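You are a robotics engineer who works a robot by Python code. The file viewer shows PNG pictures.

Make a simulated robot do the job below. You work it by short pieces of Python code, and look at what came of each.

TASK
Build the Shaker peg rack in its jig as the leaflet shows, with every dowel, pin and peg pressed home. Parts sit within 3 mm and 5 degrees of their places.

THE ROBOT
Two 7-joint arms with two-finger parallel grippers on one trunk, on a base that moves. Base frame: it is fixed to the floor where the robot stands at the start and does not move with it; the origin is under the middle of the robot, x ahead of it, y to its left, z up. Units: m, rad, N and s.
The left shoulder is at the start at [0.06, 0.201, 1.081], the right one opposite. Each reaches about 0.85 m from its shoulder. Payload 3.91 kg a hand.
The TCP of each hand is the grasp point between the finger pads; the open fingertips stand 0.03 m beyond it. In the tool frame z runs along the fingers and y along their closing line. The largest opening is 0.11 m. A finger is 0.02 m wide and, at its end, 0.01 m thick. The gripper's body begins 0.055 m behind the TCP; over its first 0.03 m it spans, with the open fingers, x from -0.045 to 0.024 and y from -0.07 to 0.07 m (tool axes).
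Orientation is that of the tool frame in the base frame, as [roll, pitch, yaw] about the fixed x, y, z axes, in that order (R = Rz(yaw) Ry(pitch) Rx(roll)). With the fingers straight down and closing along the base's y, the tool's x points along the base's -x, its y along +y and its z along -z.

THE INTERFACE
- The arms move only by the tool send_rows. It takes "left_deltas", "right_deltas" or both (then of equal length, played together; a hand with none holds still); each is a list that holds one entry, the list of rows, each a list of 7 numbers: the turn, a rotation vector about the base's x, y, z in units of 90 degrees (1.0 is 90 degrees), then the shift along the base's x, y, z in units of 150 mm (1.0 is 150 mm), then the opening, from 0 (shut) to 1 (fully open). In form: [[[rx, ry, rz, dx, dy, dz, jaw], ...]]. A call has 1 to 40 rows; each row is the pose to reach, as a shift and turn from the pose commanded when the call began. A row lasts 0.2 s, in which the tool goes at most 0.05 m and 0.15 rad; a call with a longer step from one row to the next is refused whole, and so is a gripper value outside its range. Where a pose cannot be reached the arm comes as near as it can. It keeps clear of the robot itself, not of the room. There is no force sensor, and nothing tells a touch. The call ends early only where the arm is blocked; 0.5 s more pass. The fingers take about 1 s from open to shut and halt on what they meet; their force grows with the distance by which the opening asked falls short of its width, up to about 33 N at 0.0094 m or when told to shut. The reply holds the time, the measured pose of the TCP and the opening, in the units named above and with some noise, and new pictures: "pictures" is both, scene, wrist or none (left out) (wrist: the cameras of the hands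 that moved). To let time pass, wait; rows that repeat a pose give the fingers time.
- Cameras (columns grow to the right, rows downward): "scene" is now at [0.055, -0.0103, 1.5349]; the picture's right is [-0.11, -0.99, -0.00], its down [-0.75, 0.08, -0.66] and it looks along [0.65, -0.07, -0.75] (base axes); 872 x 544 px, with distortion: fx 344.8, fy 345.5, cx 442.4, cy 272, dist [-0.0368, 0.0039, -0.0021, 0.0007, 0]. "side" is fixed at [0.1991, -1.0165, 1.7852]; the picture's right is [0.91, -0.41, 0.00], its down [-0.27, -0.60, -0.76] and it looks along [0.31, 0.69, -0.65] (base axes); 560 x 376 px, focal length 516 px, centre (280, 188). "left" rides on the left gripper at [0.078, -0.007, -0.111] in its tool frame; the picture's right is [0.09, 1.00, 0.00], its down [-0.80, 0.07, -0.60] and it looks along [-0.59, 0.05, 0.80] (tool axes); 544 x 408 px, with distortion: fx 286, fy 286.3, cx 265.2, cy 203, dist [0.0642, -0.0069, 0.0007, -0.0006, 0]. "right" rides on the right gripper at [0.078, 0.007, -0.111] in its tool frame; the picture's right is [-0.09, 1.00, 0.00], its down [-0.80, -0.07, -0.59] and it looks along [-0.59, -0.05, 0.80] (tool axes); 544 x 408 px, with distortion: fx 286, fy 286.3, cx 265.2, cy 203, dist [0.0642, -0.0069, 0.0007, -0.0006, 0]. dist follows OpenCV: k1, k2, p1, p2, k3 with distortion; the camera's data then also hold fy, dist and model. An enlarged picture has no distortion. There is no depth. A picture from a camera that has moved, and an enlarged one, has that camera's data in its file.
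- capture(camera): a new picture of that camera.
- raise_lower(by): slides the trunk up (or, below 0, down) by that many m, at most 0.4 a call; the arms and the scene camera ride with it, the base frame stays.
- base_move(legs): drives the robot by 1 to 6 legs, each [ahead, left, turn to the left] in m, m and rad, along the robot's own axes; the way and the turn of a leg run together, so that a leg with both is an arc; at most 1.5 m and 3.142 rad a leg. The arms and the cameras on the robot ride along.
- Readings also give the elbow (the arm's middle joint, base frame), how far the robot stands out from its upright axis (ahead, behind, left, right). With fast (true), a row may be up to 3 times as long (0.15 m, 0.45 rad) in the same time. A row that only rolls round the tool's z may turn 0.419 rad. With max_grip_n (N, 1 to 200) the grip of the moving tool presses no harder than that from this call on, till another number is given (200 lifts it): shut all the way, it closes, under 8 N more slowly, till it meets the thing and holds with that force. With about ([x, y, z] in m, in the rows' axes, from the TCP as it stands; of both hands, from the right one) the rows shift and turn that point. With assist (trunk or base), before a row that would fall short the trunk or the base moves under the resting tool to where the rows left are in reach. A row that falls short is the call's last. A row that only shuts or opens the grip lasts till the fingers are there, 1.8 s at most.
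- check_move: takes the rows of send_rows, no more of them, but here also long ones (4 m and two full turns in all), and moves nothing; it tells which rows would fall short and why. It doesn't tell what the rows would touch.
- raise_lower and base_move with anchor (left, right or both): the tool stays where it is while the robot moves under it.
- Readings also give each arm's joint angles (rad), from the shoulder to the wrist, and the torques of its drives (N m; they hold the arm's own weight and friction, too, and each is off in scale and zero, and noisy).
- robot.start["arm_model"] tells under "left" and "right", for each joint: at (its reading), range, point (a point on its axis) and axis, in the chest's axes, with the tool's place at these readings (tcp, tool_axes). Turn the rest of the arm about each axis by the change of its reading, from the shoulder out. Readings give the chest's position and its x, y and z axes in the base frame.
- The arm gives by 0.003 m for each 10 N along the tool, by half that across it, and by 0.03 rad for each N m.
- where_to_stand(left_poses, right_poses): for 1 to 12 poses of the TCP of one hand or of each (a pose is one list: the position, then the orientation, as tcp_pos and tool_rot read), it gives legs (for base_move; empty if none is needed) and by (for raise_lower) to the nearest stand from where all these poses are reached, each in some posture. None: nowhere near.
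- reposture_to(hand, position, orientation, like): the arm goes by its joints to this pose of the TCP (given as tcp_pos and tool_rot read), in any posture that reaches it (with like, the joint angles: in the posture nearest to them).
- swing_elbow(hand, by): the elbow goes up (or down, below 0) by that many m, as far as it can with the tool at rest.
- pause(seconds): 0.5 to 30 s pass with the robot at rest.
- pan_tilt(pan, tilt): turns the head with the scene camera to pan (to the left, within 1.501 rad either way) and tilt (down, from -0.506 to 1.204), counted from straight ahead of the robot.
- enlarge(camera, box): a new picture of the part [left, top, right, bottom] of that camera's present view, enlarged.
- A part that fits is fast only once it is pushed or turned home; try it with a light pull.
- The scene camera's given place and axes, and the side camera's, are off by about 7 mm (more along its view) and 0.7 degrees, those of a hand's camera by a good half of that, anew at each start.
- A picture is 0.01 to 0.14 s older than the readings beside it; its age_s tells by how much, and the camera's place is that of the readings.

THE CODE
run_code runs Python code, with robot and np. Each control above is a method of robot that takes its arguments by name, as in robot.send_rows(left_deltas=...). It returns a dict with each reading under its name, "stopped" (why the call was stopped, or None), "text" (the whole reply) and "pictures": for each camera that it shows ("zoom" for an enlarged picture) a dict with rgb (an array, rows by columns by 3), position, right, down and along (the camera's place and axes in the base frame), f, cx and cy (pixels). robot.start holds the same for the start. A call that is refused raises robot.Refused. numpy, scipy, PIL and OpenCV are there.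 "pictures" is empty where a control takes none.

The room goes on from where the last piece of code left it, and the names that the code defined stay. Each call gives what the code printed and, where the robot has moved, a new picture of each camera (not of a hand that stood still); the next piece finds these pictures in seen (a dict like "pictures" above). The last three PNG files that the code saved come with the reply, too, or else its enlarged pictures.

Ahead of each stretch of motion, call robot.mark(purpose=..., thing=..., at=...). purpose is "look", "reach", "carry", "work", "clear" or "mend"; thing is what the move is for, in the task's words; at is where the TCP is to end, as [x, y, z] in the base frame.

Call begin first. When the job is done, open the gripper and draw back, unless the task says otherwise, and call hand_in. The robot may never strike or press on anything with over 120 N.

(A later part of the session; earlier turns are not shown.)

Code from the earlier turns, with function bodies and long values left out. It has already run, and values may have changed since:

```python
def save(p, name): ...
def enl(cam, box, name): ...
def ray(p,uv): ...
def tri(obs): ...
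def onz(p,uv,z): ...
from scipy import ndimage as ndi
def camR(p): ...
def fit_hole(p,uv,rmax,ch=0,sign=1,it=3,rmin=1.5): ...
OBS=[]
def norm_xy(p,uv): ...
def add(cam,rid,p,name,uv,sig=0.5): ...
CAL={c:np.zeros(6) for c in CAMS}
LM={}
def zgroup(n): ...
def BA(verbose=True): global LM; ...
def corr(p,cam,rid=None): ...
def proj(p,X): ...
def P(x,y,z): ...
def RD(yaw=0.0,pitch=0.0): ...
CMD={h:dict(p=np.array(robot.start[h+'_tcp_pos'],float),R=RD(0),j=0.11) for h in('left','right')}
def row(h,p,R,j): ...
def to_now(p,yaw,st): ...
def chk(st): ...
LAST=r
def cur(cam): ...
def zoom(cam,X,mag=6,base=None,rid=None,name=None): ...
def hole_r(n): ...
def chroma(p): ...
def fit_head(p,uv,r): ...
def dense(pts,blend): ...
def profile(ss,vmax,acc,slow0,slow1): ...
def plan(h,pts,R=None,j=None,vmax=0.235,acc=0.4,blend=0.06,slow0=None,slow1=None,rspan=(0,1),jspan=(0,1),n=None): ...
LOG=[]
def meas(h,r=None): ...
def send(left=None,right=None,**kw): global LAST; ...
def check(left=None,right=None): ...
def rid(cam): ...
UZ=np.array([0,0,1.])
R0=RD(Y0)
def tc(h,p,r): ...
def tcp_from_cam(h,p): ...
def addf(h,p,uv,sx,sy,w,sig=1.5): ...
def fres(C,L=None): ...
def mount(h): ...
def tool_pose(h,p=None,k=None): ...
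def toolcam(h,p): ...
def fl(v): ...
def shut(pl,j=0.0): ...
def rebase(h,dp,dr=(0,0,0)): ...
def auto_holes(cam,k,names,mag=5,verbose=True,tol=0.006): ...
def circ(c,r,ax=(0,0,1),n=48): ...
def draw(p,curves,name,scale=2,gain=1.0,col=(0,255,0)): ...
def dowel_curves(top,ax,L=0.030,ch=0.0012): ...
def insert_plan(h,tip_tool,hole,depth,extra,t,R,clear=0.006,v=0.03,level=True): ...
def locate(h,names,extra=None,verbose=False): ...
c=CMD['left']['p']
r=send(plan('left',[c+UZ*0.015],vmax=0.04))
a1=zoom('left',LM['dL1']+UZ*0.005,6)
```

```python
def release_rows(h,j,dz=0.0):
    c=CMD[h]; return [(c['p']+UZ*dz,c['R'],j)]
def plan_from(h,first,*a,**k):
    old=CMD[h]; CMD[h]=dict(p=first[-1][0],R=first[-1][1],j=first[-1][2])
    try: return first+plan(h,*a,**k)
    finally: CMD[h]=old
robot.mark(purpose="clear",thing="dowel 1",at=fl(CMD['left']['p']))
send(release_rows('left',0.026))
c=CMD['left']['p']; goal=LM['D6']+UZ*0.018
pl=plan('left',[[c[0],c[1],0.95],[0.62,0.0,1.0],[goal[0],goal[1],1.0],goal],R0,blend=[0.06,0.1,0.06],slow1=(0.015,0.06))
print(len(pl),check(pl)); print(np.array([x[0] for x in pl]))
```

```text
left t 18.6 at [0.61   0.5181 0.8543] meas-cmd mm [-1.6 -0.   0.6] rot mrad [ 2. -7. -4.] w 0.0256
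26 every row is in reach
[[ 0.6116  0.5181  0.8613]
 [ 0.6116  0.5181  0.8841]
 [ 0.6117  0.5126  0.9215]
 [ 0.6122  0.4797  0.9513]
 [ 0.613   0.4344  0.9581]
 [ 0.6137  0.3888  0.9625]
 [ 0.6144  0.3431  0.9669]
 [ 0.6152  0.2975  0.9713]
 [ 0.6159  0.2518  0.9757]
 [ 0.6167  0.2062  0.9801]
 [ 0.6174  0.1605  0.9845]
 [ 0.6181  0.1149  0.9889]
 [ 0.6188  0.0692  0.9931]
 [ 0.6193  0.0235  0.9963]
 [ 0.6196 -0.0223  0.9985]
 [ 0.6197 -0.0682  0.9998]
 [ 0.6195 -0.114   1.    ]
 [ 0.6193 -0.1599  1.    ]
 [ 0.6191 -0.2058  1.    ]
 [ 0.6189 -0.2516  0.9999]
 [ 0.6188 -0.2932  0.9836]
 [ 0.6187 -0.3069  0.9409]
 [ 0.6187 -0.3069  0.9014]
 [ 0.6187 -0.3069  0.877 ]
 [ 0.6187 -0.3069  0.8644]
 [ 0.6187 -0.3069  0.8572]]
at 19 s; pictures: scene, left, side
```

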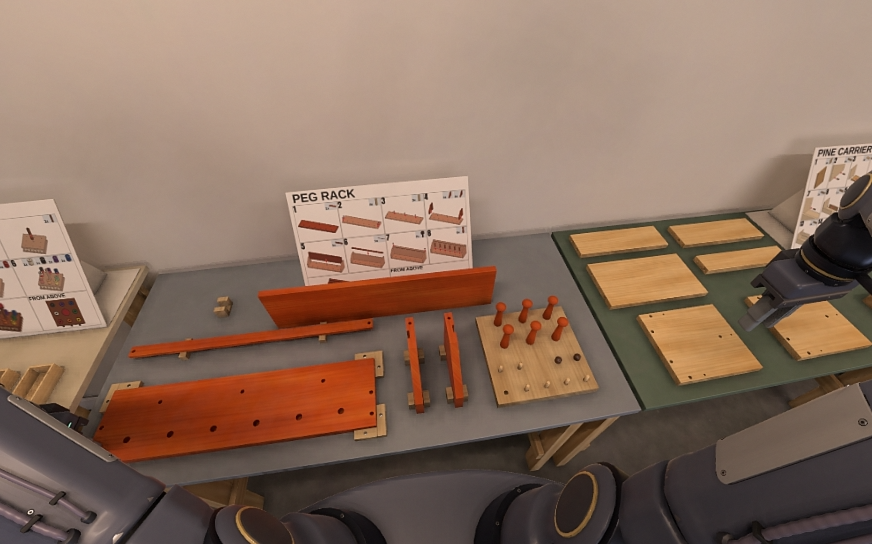

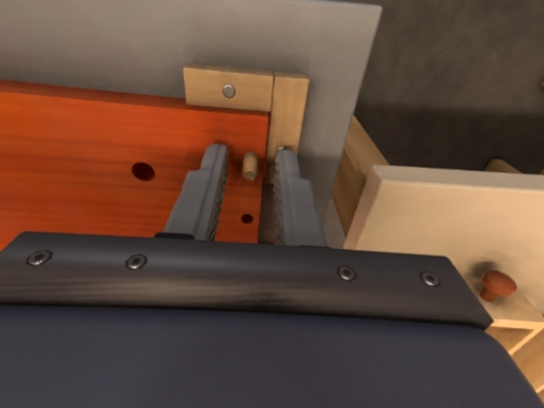

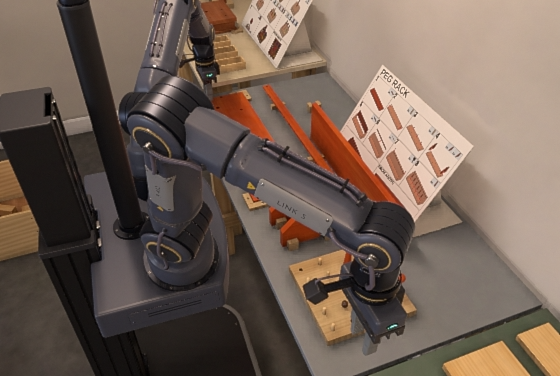

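```python
t,R=locate('left',['p1','dL2'])
robot.mark(purpose="reach",thing="dowel 2",at=fl(goal))
send(shut(pl))
LM['T1']=np.array([LM['D1'][0],LM['D1'][1],0.8195])
a1=zoom('left',goal-UZ*0.025,4); k=rid('left'); q=corr(a1,'left',k)
t,R=tool_pose('left'); print(t,R.as_euler('xyz'))
draw(a1,[(q,c) for c in dowel_curves(LM['D6'],[0,0,-1],ch=0.0015)[:2]]+[(q,circ(LM['T1'],0.005))],'a.png',gain=1.5)
```

```text
left18 ['p1', 'dL2'] fix [-0.9 -0.3  0.4  0.1 -0.8  0.6] res 0.3 tcp [0.61   0.5183 0.8544] [3.1392 0.0031 3.0858]
left t 25.5 at [ 0.6166 -0.309   0.8572] meas-cmd mm [-2.1 -2.1 -0. ] rot mrad [ 5. -0. -5.] w 0.0063
[ 0.6169 -0.3079  0.8568] [3.1361 0.0001 3.0872]
at 26 s; pictures: scene, left, side, a.png
```

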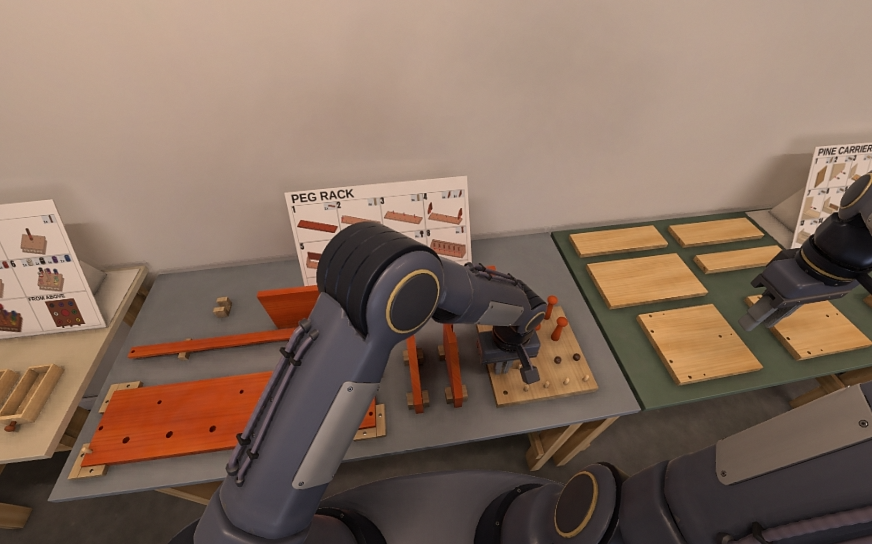

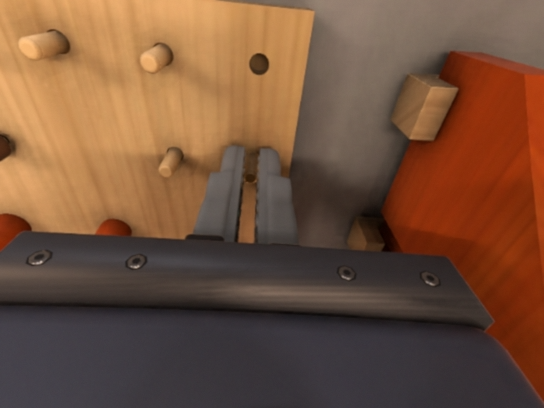

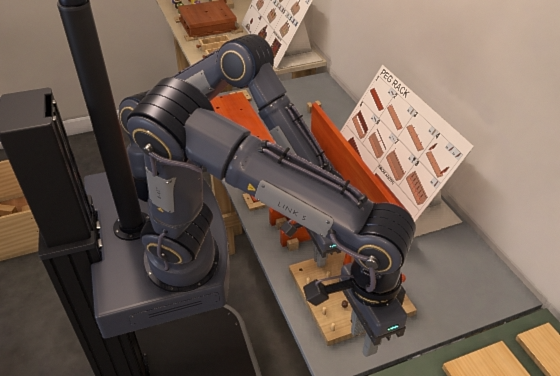

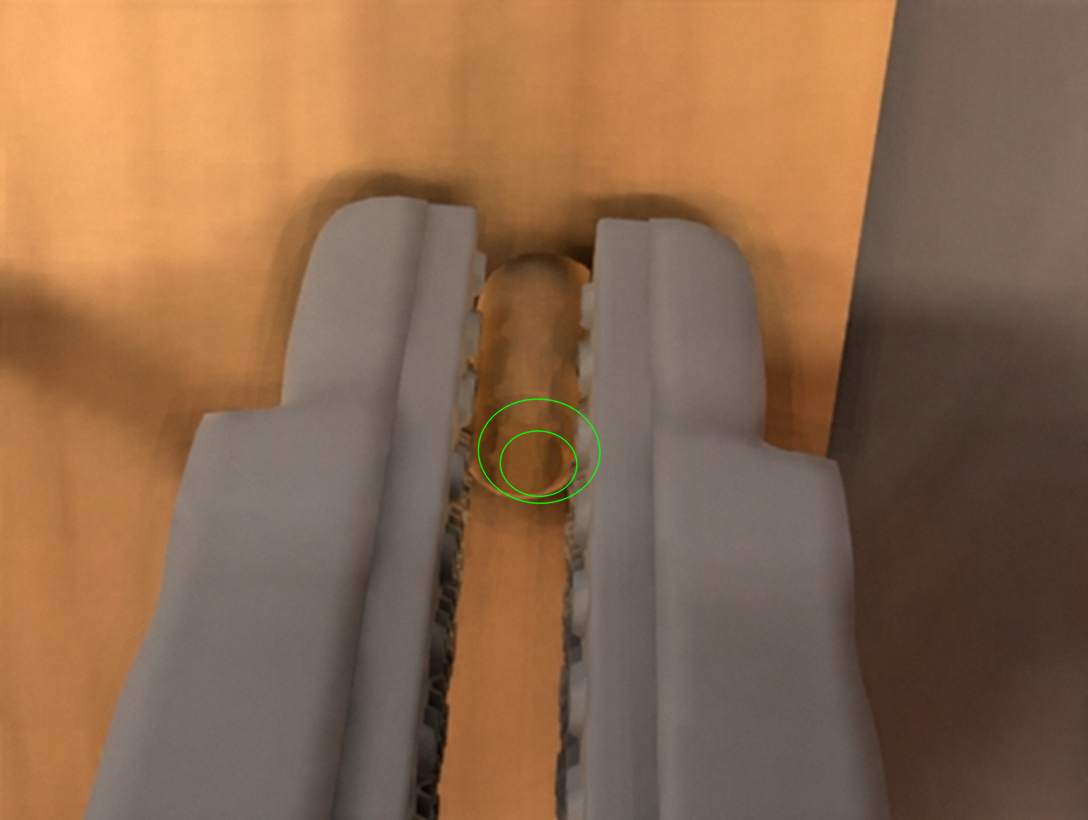

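```python
rebase('left',(-1.5,-0.5,0),(2.5,-3,-5))
def logchroma(p):
    a=ndi.gaussian_filter(p['rgb'].astype(float),(0.8,0.8,0)); return np.log(a[:,:,0]+3)-np.log(a[:,:,1]+3)
def fit_end(p,T,z,r,angs,x0=(0,0),im=None,rng=0.004):
    im=logchroma(p) if im is None else im; best=[]
    g=np.arange(-rng,rng+1e-9,0.0001); gy=np.arange(-0.0015,0.00151,0.0001)
    dirs=np.c_[np.cos(angs),np.sin(angs),0*angs]; S=np.zeros((len(g),len(gy)))
    for i,dx in enumerate(g):
        C=np.c_[np.full(len(gy),x0[0]+dx),x0[1]+gy,np.full(len(gy),z)]
        for s,w in((0.00025,1),(-0.00025,-1)):
            uv=proj(T,(C[:,None,:]+(r+s)*dirs[None]).reshape(-1,3)); S[i]+=w*ndi.map_coordinates(im,[uv[:,1],uv[:,0]],order=1,mode='nearest').reshape(len(gy),-1).mean(1)
    i,j=np.unravel_index(np.argmax(S),S.shape); return np.array([x0[0]+g[i],x0[1]+gy[j],z]),S[i,j]
def fit_dowel(h,ztop,hole,name='a.png'):
    t,R=tool_pose(h); p=zoom(h,t+R.apply([0,0,0.043]),6); T=toolcam(h,p)
    b,sb_=fit_end(p,T,ztop+0.0285,0.00395,np.radians(np.linspace(-60,60,25)))
    a,sa=fit_end(p,T,ztop+0.0015,0.00395,np.radians(np.linspace(135,225,19)))
    ax=(b-a)/np.linalg.norm(b-a); print('dowel top',a,'bottom',b,'tilt deg',np.degrees(ax[:2]).round(1),round(sa,2),round(sb_,2))
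    draw(p,[(T,c) for c in dowel_curves(a-ax*0.0015,ax,ch=0.0015)]+[(corr(p,h,rid(h)),circ(hole,0.00425))],name,gain=1.4)
    return b+ax*0.0015,ax
c=CMD['left']['p']; hov=LM['dL2']+UZ*0.074
pl=plan('left',[[c[0],c[1],1.02],[0.63,-0.05,1.015],[hov[0],hov[1],0.95],hov],R0,blend=[0.055,0.1,0.045],slow0=(0.012,0.06))
print(len(pl),check(pl))
robot.mark(purpose="carry",thing="dowel 2",at=fl(hov))
send(pl)
t,R=locate('left',['dL2','p1','p2','s1'])
tip,ax=fit_dowel('left',0.0178,LM['dL2'])
```

```text
25 every row is in reach
left t 31.7 at [0.6552 0.5164 0.8923] meas-cmd mm [0.4 1.  0.4] rot mrad [-3. -2.  4.] w 0.0063
left20 ['dL2', 'p1', 's1'] fix [-0.   0.8  0.2 -1.1 -2.   2.3] res 0.8 tcp [0.6555 0.5154 0.8924] [-3.141   0.0014  3.0926]
dowel top [-0.0017 -0.0001  0.0193] bottom [-0.0014 -0.0001  0.0463] tilt deg [0.6 0. ] 0.59 0.59
at 32 s; pictures: scene, left, side, a.png
```

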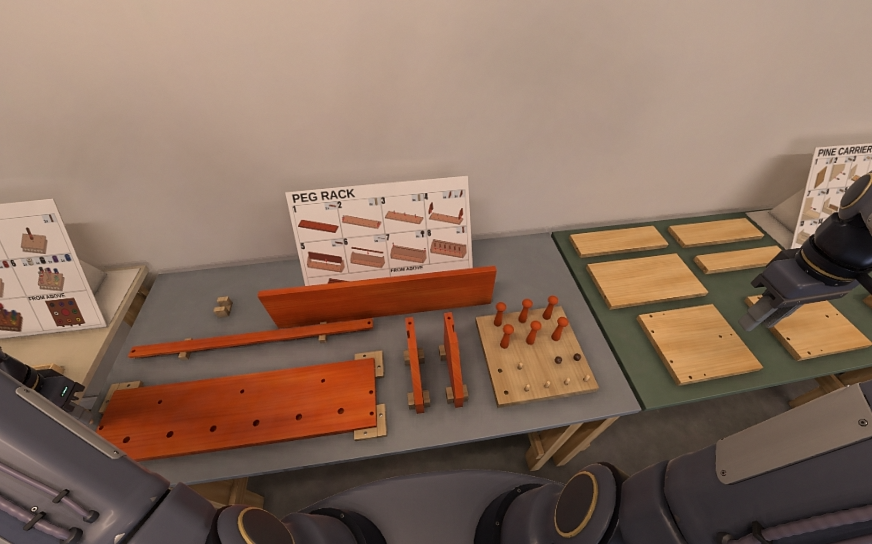

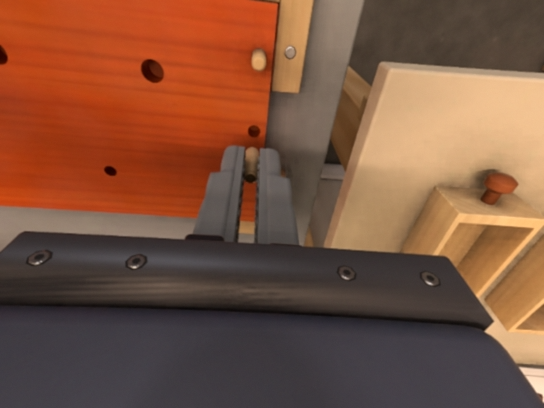

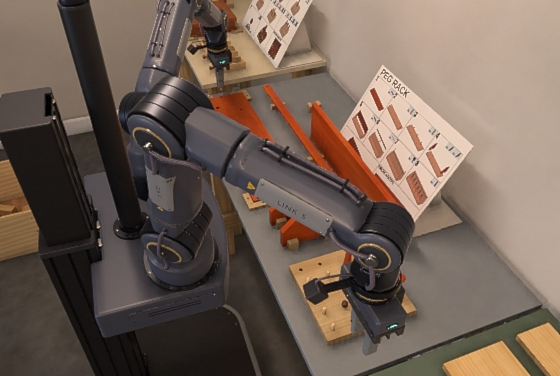

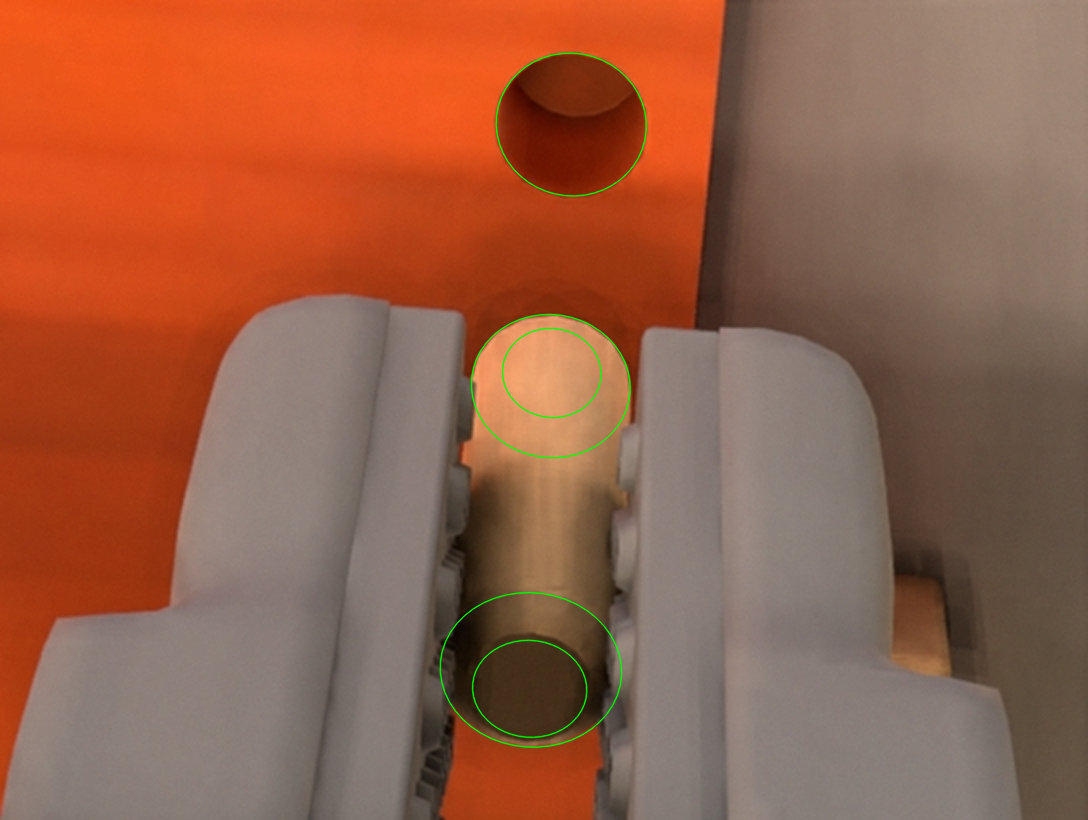

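```python
p=zoom('left',t+R.apply([0,0,0.043]),6); q=corr(p,'left',rid('left'))
for dep in(0.011,0.012,0.013,0.014): print(dep,proj(q,circ(LM['dL2']-UZ*dep,0.00425))[:,1].max()*2+.5)
def press_pull(h,pl,up=0.015):
    pl=pl+[pl[-1]]
    return plan_from(h,pl,[pl[-1][0]+UZ*up],vmax=0.05)
def show_dowel(h,n,names,name='a.png'):
    t,R=locate(h,names); p=zoom(h,LM[n]+UZ*0.005,6); q=corr(p,h,rid(h))
    hs=np.arange(0.015,0.0305,0.0001); im=logchroma(p); an=np.radians(np.linspace(-40,40,17)); dirs=np.c_[np.cos(an),np.sin(an),0*an]; S=[]
    for z in hs:
        s=0
        for d,w in((0.00025,1),(-0.00025,-1)):
            uv=proj(q,LM[n]+UZ*(z-0.0015)+(0.00395+d)*dirs); s+=w*ndi.map_coordinates(im,[uv[:,1],uv[:,0]],order=1,mode='nearest').mean()
        S.append(s)
    print('stands proud mm %.1f'%(hs[np.argmax(S)]*1000))
    draw(p,[(q,c) for c in dowel_curves(LM[n]+UZ*0.018,[0,0,-1],ch=0.0015)[:2]]+[(q,circ(LM[n],0.00425))],name,gain=1.5)
pl=press_pull('left',insert_plan('left',tip,LM['dL2'],0.012,0.013,t,R))
robot.mark(purpose="work",thing="dowel 2, pressed home and tried with a light pull",at=fl(LM['dL2']+UZ*0.034))
r=send(pl); print(r['left_joint torques'])
show_dowel('left','dL2',['p1','s1'])
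```

```text
0.011 120.17881772011128
0.012 113.65226393346654
0.013 107.17635347384191
0.014 100.75049916282035
tip to hole mm [ -2.1   0.2 -26.7]
left t 34.4 at [0.6537 0.5141 0.853 ] meas-cmd mm [ 1.  -1.5 -2.2] rot mrad [-2. -4.  4.] w 0.0063
[-3.62, -20.56, -0.47, -5.11, -0.2, 0.8, -0.05]
left21 ['p1', 's1'] fix [-0.4 -1.   0.4  0.6 -1.4  2.1] res 0.5 tcp [0.6539 0.5159 0.8512] [-3.1404  0.002   3.0902]
stands proud mm 18.7
at 34 s; pictures: scene, left, side, a.png
```

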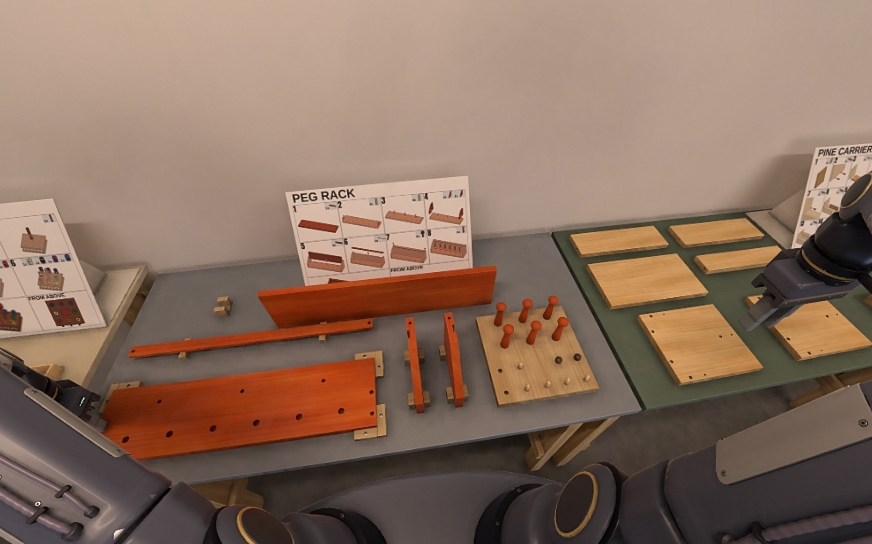

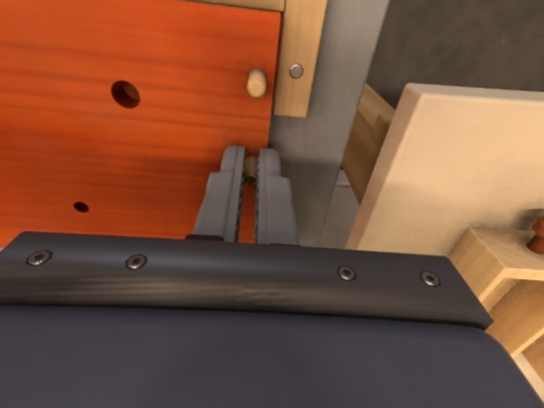

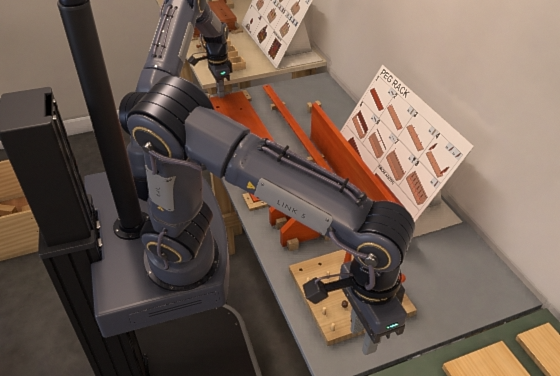

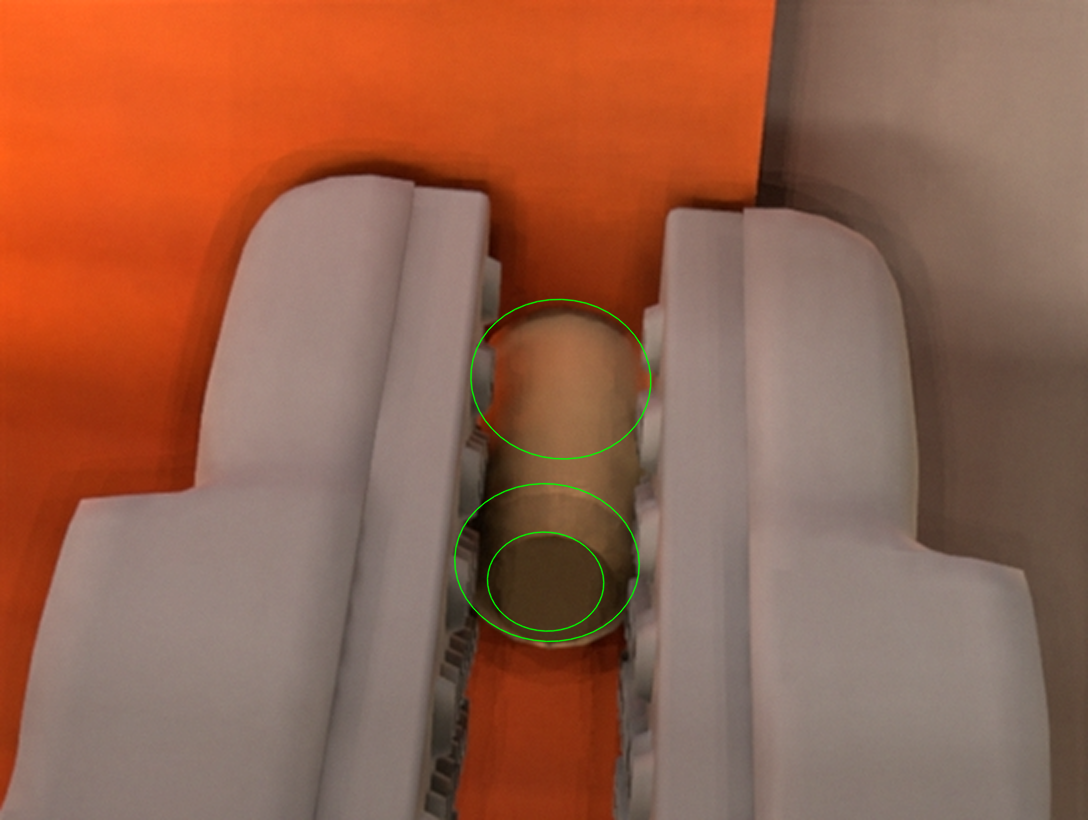

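```python
rebase('right',(-2.2,0.3,1.1),(2,1,-2.5))
robot.mark(purpose="clear",thing="dowel 2",at=fl(CMD['left']['p']))
send(release_rows('left',0.026))
c=CMD['left']['p']; WAITL=np.array([0.63,0.40,0.98])
pl=plan('left',[[c[0],c[1],0.96],WAITL],R0,blend=0.06)
goal=LM['D5']+UZ*0.018
pr=plan('right',[[goal[0],goal[1],0.98],goal],R0,0.026,blend=0.08,slow1=(0.015,0.06))
print(len(pl),len(pr),check(pl,pr))
robot.mark(purpose="reach",thing="dowel 3",at=fl(goal))
send(pl,shut(pr+[pr[-1]]*max(0,len(pl)-len(pr))))
t,R=tool_pose('right'); print(t,R.as_euler('xyz'))
g1=enl('right',[200,110,340,215],'a.png'); g2=enl('right',[330,100,544,260],'b.png')
```

```text
left t 35.3 at [0.6521 0.5151 0.8551] meas-cmd mm [-0.6 -0.5 -0.1] rot mrad [-2. -3.  4.] w 0.0253
8 11 every row is in reach
left t 39.2 at [0.6302 0.3985 0.9793] meas-cmd mm [ 0.2 -1.5 -0.7] rot mrad [-2. -2.  4.] w 0.0253
right t 39.2 at [ 0.561  -0.4786  0.8585] meas-cmd mm [1.  1.4 1.3] rot mrad [-1.  4. -4.] w 0.0065
[ 0.5606 -0.4796  0.8569] [-3.1397 -0.0051  3.0883]
at 39 s; pictures: scene, right, left, side, a.png, b.png
```

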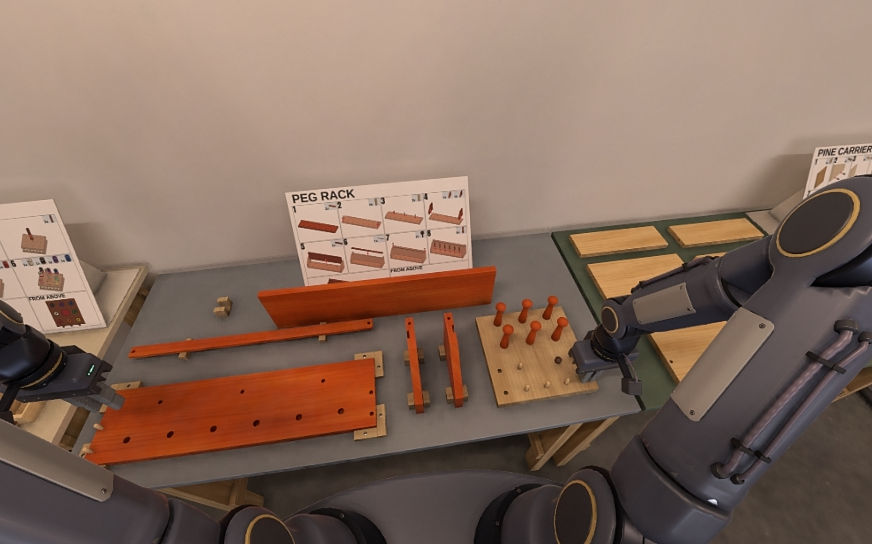

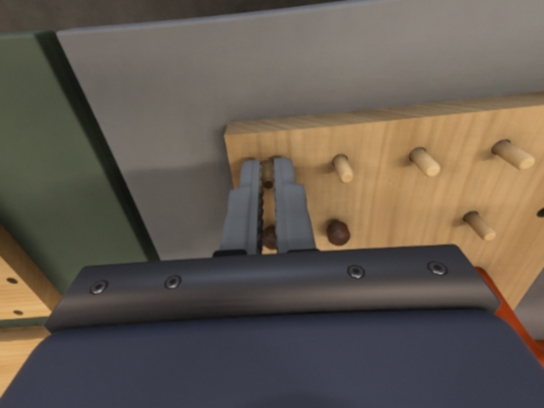

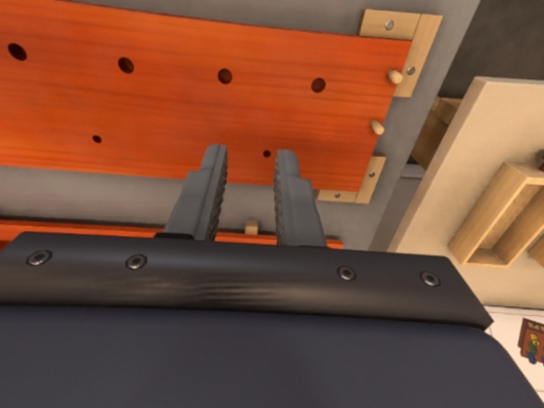

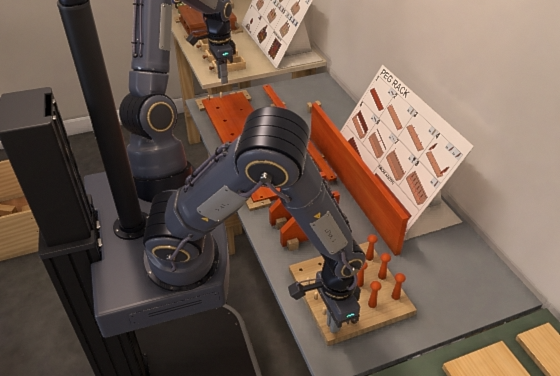

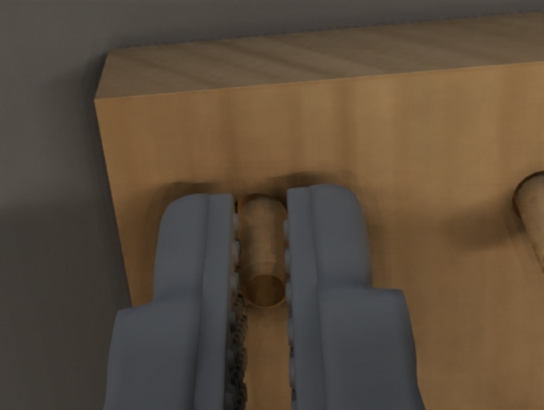

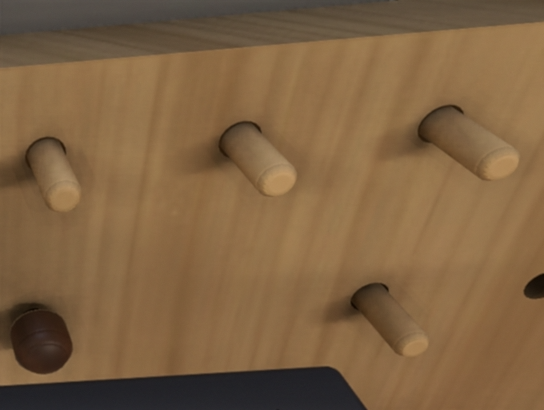

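```python
k=rid('right')
for n,uv in dict(D4=(66,201),D3=(282,184),D2=(505,166),D7=(415,347)).items(): add('right',k,g2,n,uv,1.2)
auto_holes('left',rid('left'),['p1','p2','p3','p4','s1','s2'])
BA(False); t,R=tool_pose('right'); print(t, onz(toolcam('right',g1),(266,291),t[2]-LM['D5'][2])); ztop=t[2]-LM['D5'][2]
c=CMD['right']['p']; hov=LM['dR1']+UZ*0.074
pr=plan('right',[[c[0],c[1],0.93],[0.568,-0.27,0.975],[hov[0]-0.008,hov[1],0.975],hov],R0,blend=[0.04,0.1,0.05],slow0=(0.012,0.06))
print(len(pr),check(None,pr)); print(np.array([x[0] for x in pr]))
robot.mark(purpose="carry",thing="dowel 3",at=fl(hov))
send(None,pr)
auto_holes('right',rid('right'),['dR1','dR2','p6','p5','s3']); BA(False); print(CAL['right']*1000)
t,R=locate('right',[])
tip,ax=fit_dowel('right',ztop,LM['dR1'])
```

```text
left p1 off mm [ 0.1 -0.3] dia 12.88 0.16 0.99 True
left p2 off mm [ 0.3 -0.4] dia 12.85 0.13 1.0 True
left p3 off mm [ 0.4 -0.6] dia 12.86 0.15 0.99 True
left p4 off mm [ 0.6 -0.8] dia 12.82 0.17 1.0 True
left s1 off mm [ 0.2 -0.2] dia 8.50 0.09 1.0 True
left s2 off mm [ 0.7 -0.5] dia 8.48 0.08 1.0 True
[ 0.5611 -0.4794  0.8572] [ 0.0007 -0.      0.0179]
16 every row is in reach
[[ 0.56   -0.48    0.8646]
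 [ 0.56   -0.48    0.8794]
 [ 0.5601 -0.4774  0.9085]
 [ 0.5613 -0.4466  0.9369]
 [ 0.563  -0.4012  0.9469]
 [ 0.5647 -0.3557  0.9566]
 [ 0.5664 -0.3098  0.9646]
 [ 0.568  -0.2637  0.9704]
 [ 0.5694 -0.2173  0.9738]
 [ 0.5708 -0.1707  0.975 ]
 [ 0.572  -0.1242  0.975 ]
 [ 0.5733 -0.0776  0.975 ]
 [ 0.5759 -0.0353  0.9602]
 [ 0.5798 -0.0249  0.9234]
 [ 0.582  -0.0249  0.9   ]
 [ 0.5828 -0.0249  0.8922]]
right t 43.5 at [ 0.5843 -0.0248  0.8913] meas-cmd mm [ 1.5  0.1 -0.9] rot mrad [ 5.  4. -2.] w 0.0065
right dR1 off mm [-0.3 -1.7] dia 8.60 0.14 0.99 True
right dR2 off mm [-0.2 -1.5] dia 8.74 0.3 0.75 True
right p6 off mm [-0.4 -1.7] dia 12.93 0.14 1.0 True
right p5 off mm [-0.4 -1.6] dia 12.89 0.17 0.97 True
right s3 off mm [-0.1 -1.4] dia 8.52 0.09 1.0 True
[-1.7089 -4.9091 -8.0115 -2.9442 -2.2823  0.2224]
right24 ['dR1', 'dR2', 'p6', 'p5', 's3'] fix [1.3 0.1 0.1 0.4 0.5 0.5] res 0.4 tcp [ 0.5833 -0.0235  0.8926] [ 3.1377 -0.0054  3.089 ]
dowel top [0.0002 0.0012 0.0194] bottom [ 0.0007 -0.0002  0.0464] tilt deg [ 1.1 -3. ] 0.38 0.46
at 44 s; pictures: scene, right, side, a.png
```

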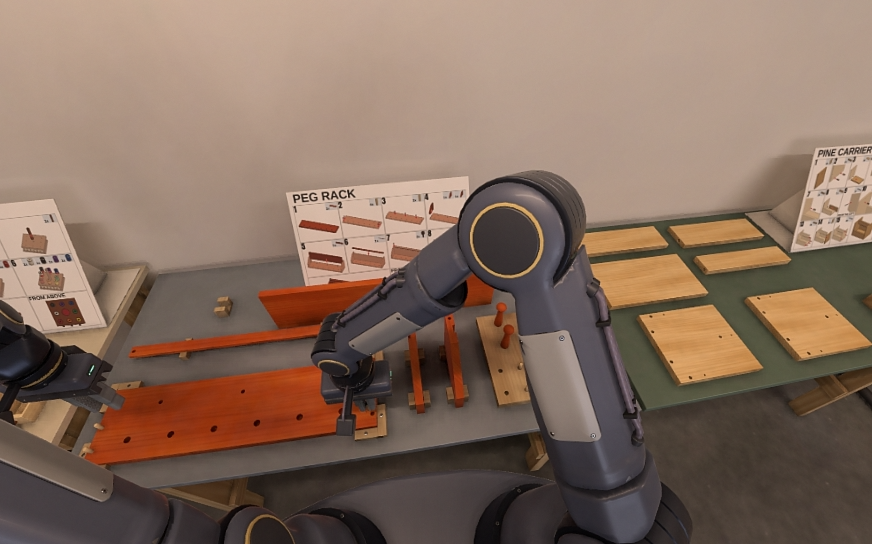

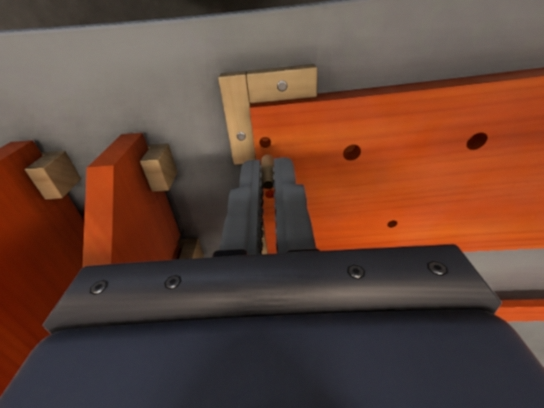

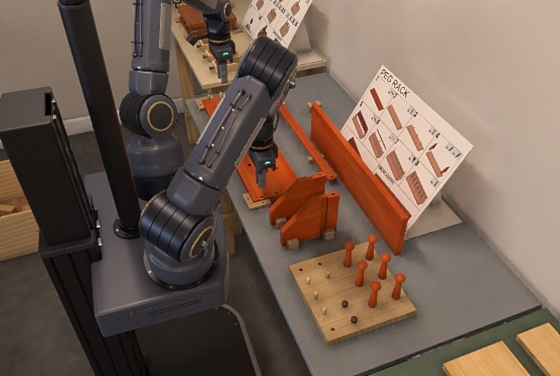

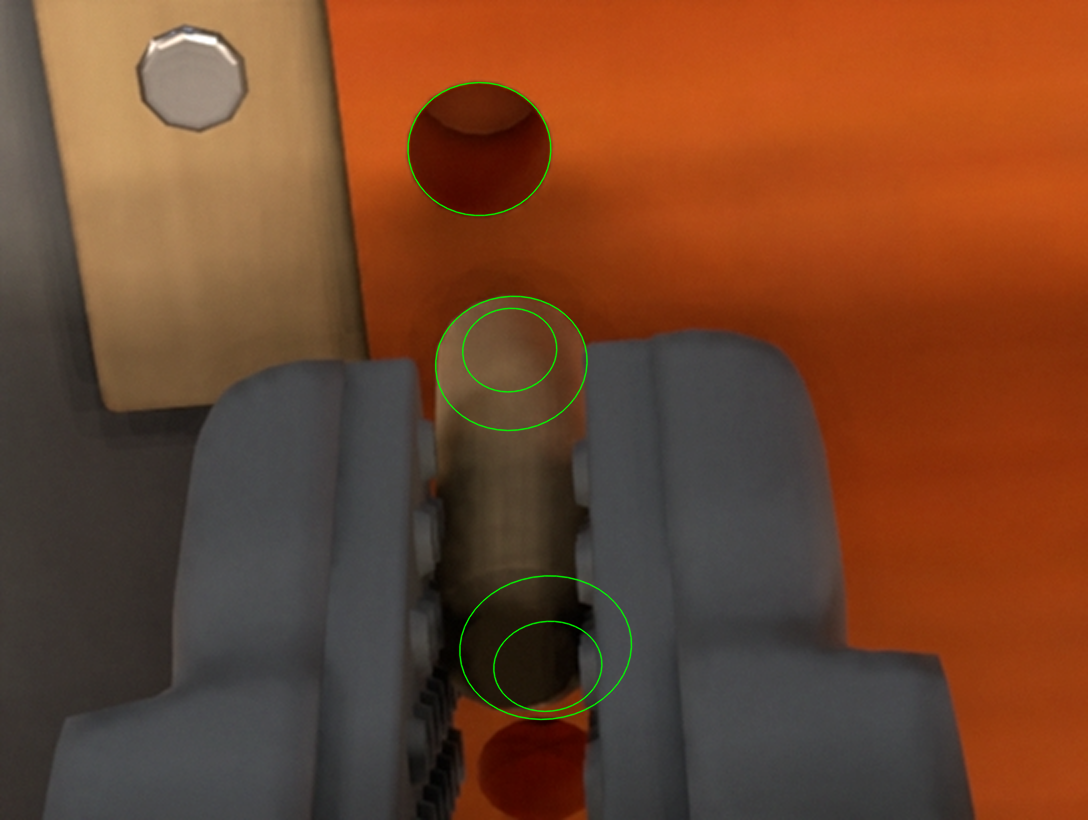

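```python
OBS[:]=[o for o in OBS if not(o['rid']==rid('right') and o['lm']=='dR2')]
def fit_end(p,T,z,r,angs,x0=(0,0),im=None,rng=0.004,ry=0.0005):
    im=logchroma(p) if im is None else im
    g=np.arange(-rng,rng+1e-9,0.0001); gy=np.arange(-ry,ry+1e-9,0.0001)
    dirs=np.c_[np.cos(angs),np.sin(angs),0*angs]; S=np.zeros((len(g),len(gy)))
    for i,dx in enumerate(g):
        C=np.c_[np.full(len(gy),x0[0]+dx),x0[1]+gy,np.full(len(gy),z)]
        for s,w in((0.00025,1),(-0.00025,-1)):
            uv=proj(T,(C[:,None,:]+(r+s)*dirs[None]).reshape(-1,3)); S[i]+=w*ndi.map_coordinates(im,[uv[:,1],uv[:,0]],order=1,mode='nearest').reshape(len(gy),-1).mean(1)
    i,j=np.unravel_index(np.argmax(S),S.shape); return np.array([x0[0]+g[i],x0[1]+gy[j],z]),S[i,j]
t,R=locate('right',[])
tip=np.array([0.0007,-0.0002,0.0479])
pr=press_pull('right',insert_plan('right',tip,LM['dR1'],0.012,0.013,t,R))
robot.mark(purpose="work",thing="dowel 3, pressed home and tried with a light pull",at=fl(LM['dR1']+UZ*0.034))
r=send(None,pr); print(r['right_joint torques'],LOG[-2]['right_joint torques'])
show_dowel('right','dR1',['p6','p5','s3'])
```

```text
right24 ['dR1', 'p6', 'p5', 's3'] fix [1.3 0.1 0.2 0.4 0.7 0.5] res 0.4 tcp [ 0.5833 -0.0235  0.8926] [ 3.1375 -0.0054  3.0891]
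tip to hole mm [  0.2  -1.5 -26.6]
right t 46.2 at [ 0.5839 -0.0261  0.8544] meas-cmd mm [ 0.9  0.3 -1.2] rot mrad [-0.  1. -2.] w 0.0065
[-2.98, -15.59, 2.01, -3.12, 0.0, 0.59, 0.05] [-3.07, -14.46, 2.33, -3.94, -0.03, 0.02, 0.04]
right25 ['p6', 'p5'] fix [ 1.  -1.8  2.3  1.4 -1.8  2.9] res 1.4 tcp [ 0.5832 -0.0255  0.8515] [-3.1362  0.002   3.0867]
stands proud mm 18.8
at 46 s; pictures: scene, right, side, a.png
```

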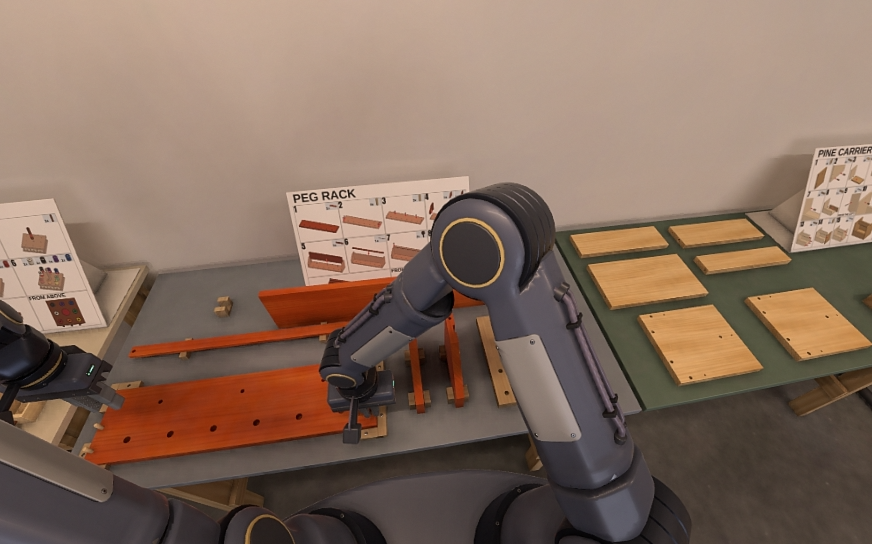

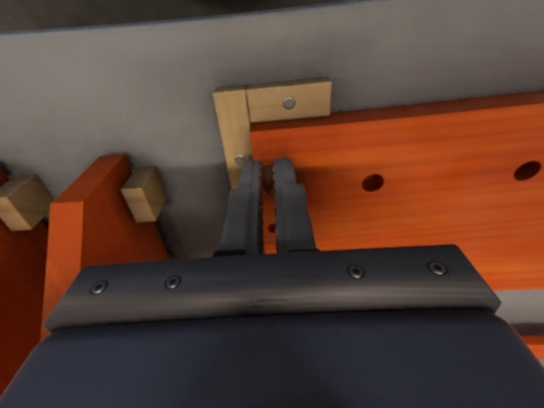

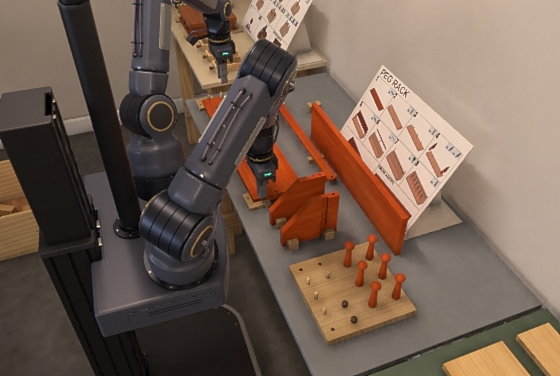

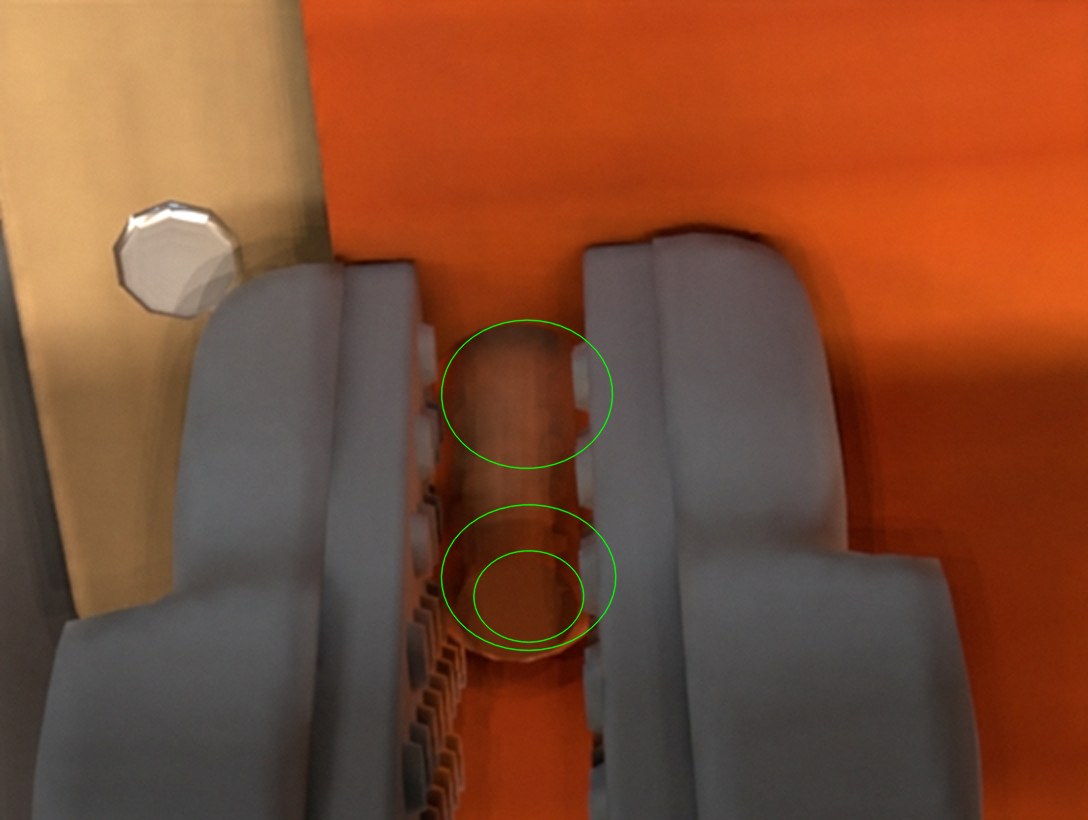

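```python
def let_go(h,thing,j=0.026,dz=-0.003):
    c=CMD[h]; robot.mark(purpose="clear",thing=thing,at=fl(c['p']+UZ*dz))
    rows=([(c['p']+UZ*dz,c['R'],c['j'])] if dz else [])+[(c['p']+UZ*dz,c['R'],j)]
    return send(**{h:rows})
OBS[:]=[o for o in OBS if o['rid'] not in('right25','left17','left21')]
let_go('right','dowel 3')
rebase('right',(1,0.3,0),(1,3,-3))
k=rid('right'); auto_holes('right',k,['p6','p5','dR2']); show_dowel('right','dR1',[])
c=CMD['right']['p']; goal=LM['D4']+UZ*0.018
pr=plan('right',[[c[0]-0.005,c[1],0.955],[0.568,-0.26,0.955],[goal[0],goal[1],0.93],goal],R0,blend=[0.05,0.1,0.04],slow1=(0.015,0.06))
print(len(pr),check(None,pr))
robot.mark(purpose="reach",thing="dowel 4",at=fl(goal))
send(None,shut(pr))
t,R=tool_pose('right'); zt=(t[2]+LAST['right_tcp_pos'][2])/2; print(t,zt)
```

```text
right t 47.1 at [ 0.5843 -0.0264  0.8525] meas-cmd mm [ 1.3 -0.  -0.1] rot mrad [-0.  1. -2.] w 0.0255
right p6 off mm [-0.9 -1.5] dia 12.91 0.12 0.99 True
right p5 off mm [-0.8 -1.6] dia 12.84 0.16 0.99 True
right dR2 off mm [-1.  -1.4] dia 8.55 0.15 1.0 True
right26 ['p6', 'p5', 'dR2'] fix [ 1.3  0.5  0.2 -0.6  0.9 -0.5] res 0.2 tcp [ 0.5845 -0.0254  0.8537] [-3.1365 -0.      3.0895]
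stands proud mm 18.5
16 every row is in reach
right t 51.6 at [ 0.5607 -0.4383  0.8563] meas-cmd mm [-1.5 -1.6 -0.9] rot mrad [ 1. -1.  8.] w 0.0065
[ 0.5618 -0.438   0.8558] 0.8560688016350206
at 52 s; pictures: scene, right, side, a.png
```

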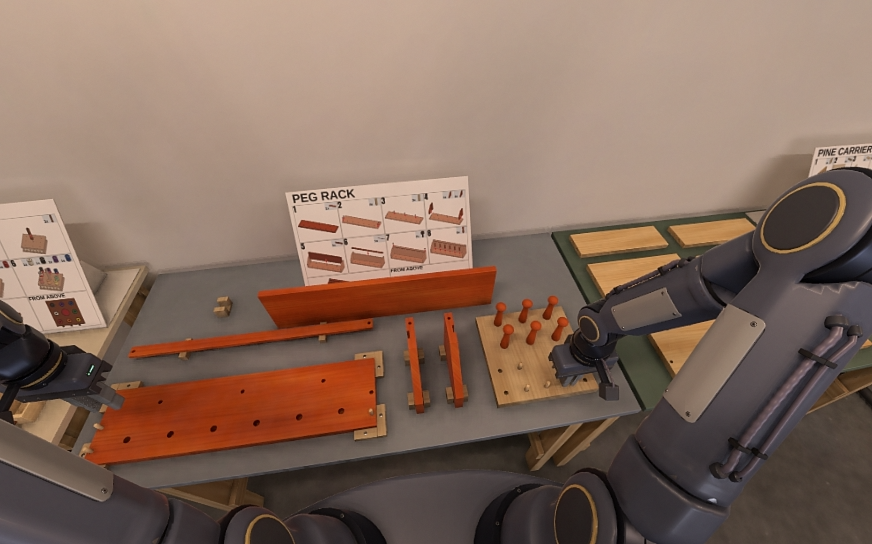

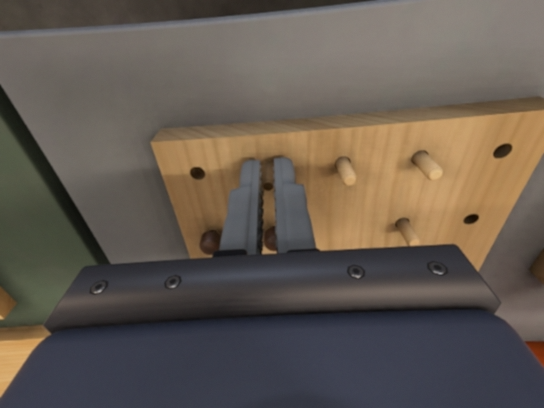

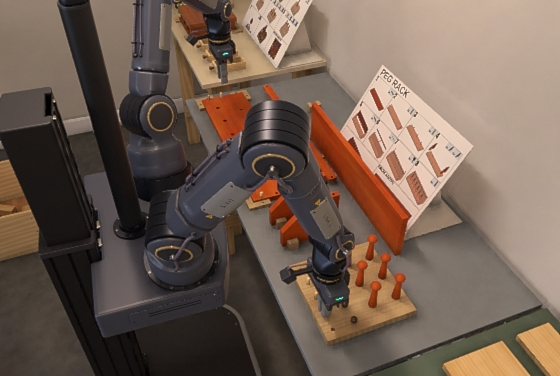

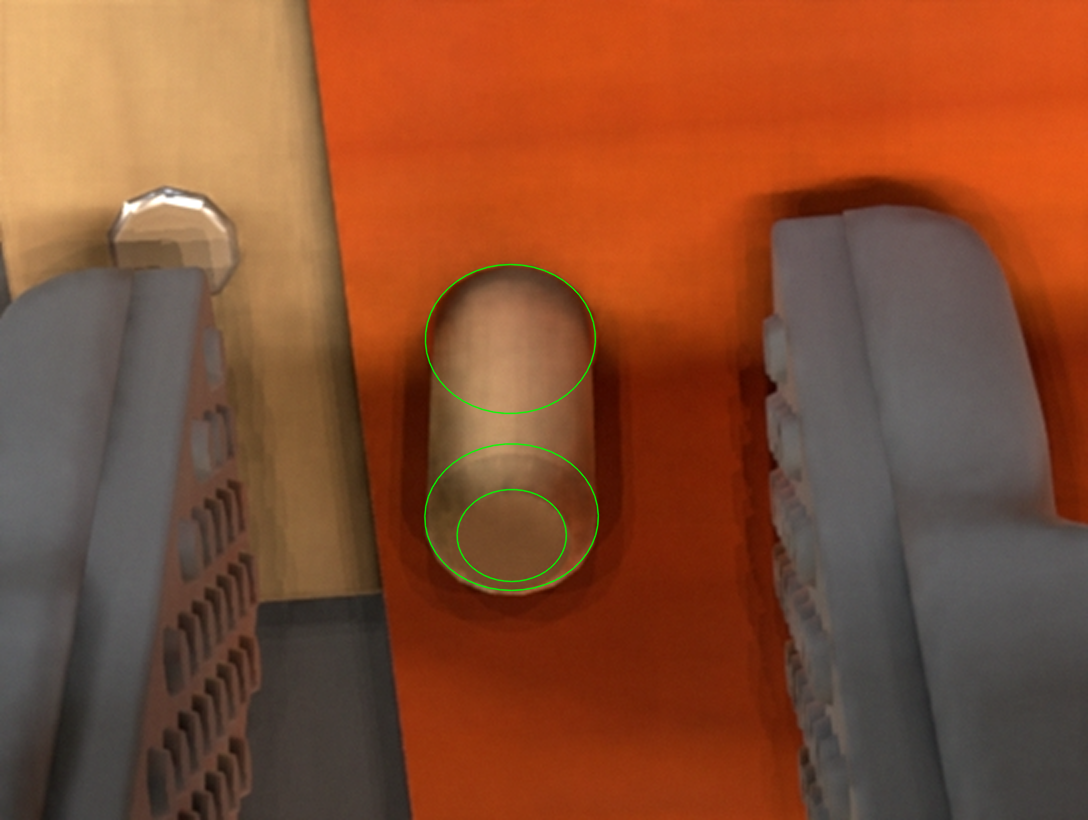

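```python
ztop=zt-LM['D4'][2]
c=CMD['right']['p']; hov=LM['dR2']+UZ*0.074
pr=plan('right',[[c[0],c[1],0.94],[0.585,-0.27,1.0],[0.605,-0.10,1.0],[hov[0],hov[1],0.985],hov],R0,blend=[0.05,0.08,0.04,0.04],slow0=(0.012,0.06))
print(len(pr),check(None,pr)); print(np.array([x[0] for x in pr])[5:])
robot.mark(purpose="carry",thing="dowel 4",at=fl(hov))
send(None,pr)
t,R=locate('right',['dR2','p6','p5','s3'],verbose=True)
tip,ax=fit_dowel('right',ztop,LM['dR2'])
```

```text
16 every row is in reach
[[ 0.5768 -0.3295  0.9783]
 [ 0.5827 -0.2853  0.9901]
 [ 0.5884 -0.2402  0.9973]
 [ 0.5939 -0.1945  1.    ]
 [ 0.5993 -0.1488  1.    ]
 [ 0.6062 -0.1033  0.9984]
 [ 0.6177 -0.0592  0.9914]
 [ 0.6271 -0.0291  0.9611]
 [ 0.6277 -0.0273  0.9228]
 [ 0.6277 -0.0273  0.8997]
 [ 0.6277 -0.0273  0.8921]]
right t 55.3 at [ 0.628  -0.0286  0.8897] meas-cmd mm [ 0.3 -1.3 -2.4] rot mrad [1. 1. 8.] w 0.0065
right dR2 off mm [-2.3 -2.7] dia 8.62 0.12 1.0 True
right p6 off mm [-2.1 -3. ] dia 12.91 0.17 0.99 True
right p5 off mm [-2.3 -3.6] dia 12.93 0.19 0.93 True
right s3 off mm [-2.7 -3.2] dia 8.54 0.1 1.0 True
right28 ['dR2', 'p6', 'p5', 's3'] fix [ 2.5  1.5  0.1 -1.   1.7  1.6] res 0.4 tcp [ 0.6279 -0.027   0.8916] [ 3.1407 -0.0015  3.0981]
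dowel top [ 0.0003 -0.0001  0.0184] bottom [ 0.0001 -0.0001  0.0454] tilt deg [-0.4  0. ] 0.58 0.39
at 55 s; pictures: scene, right, side, a.png
```

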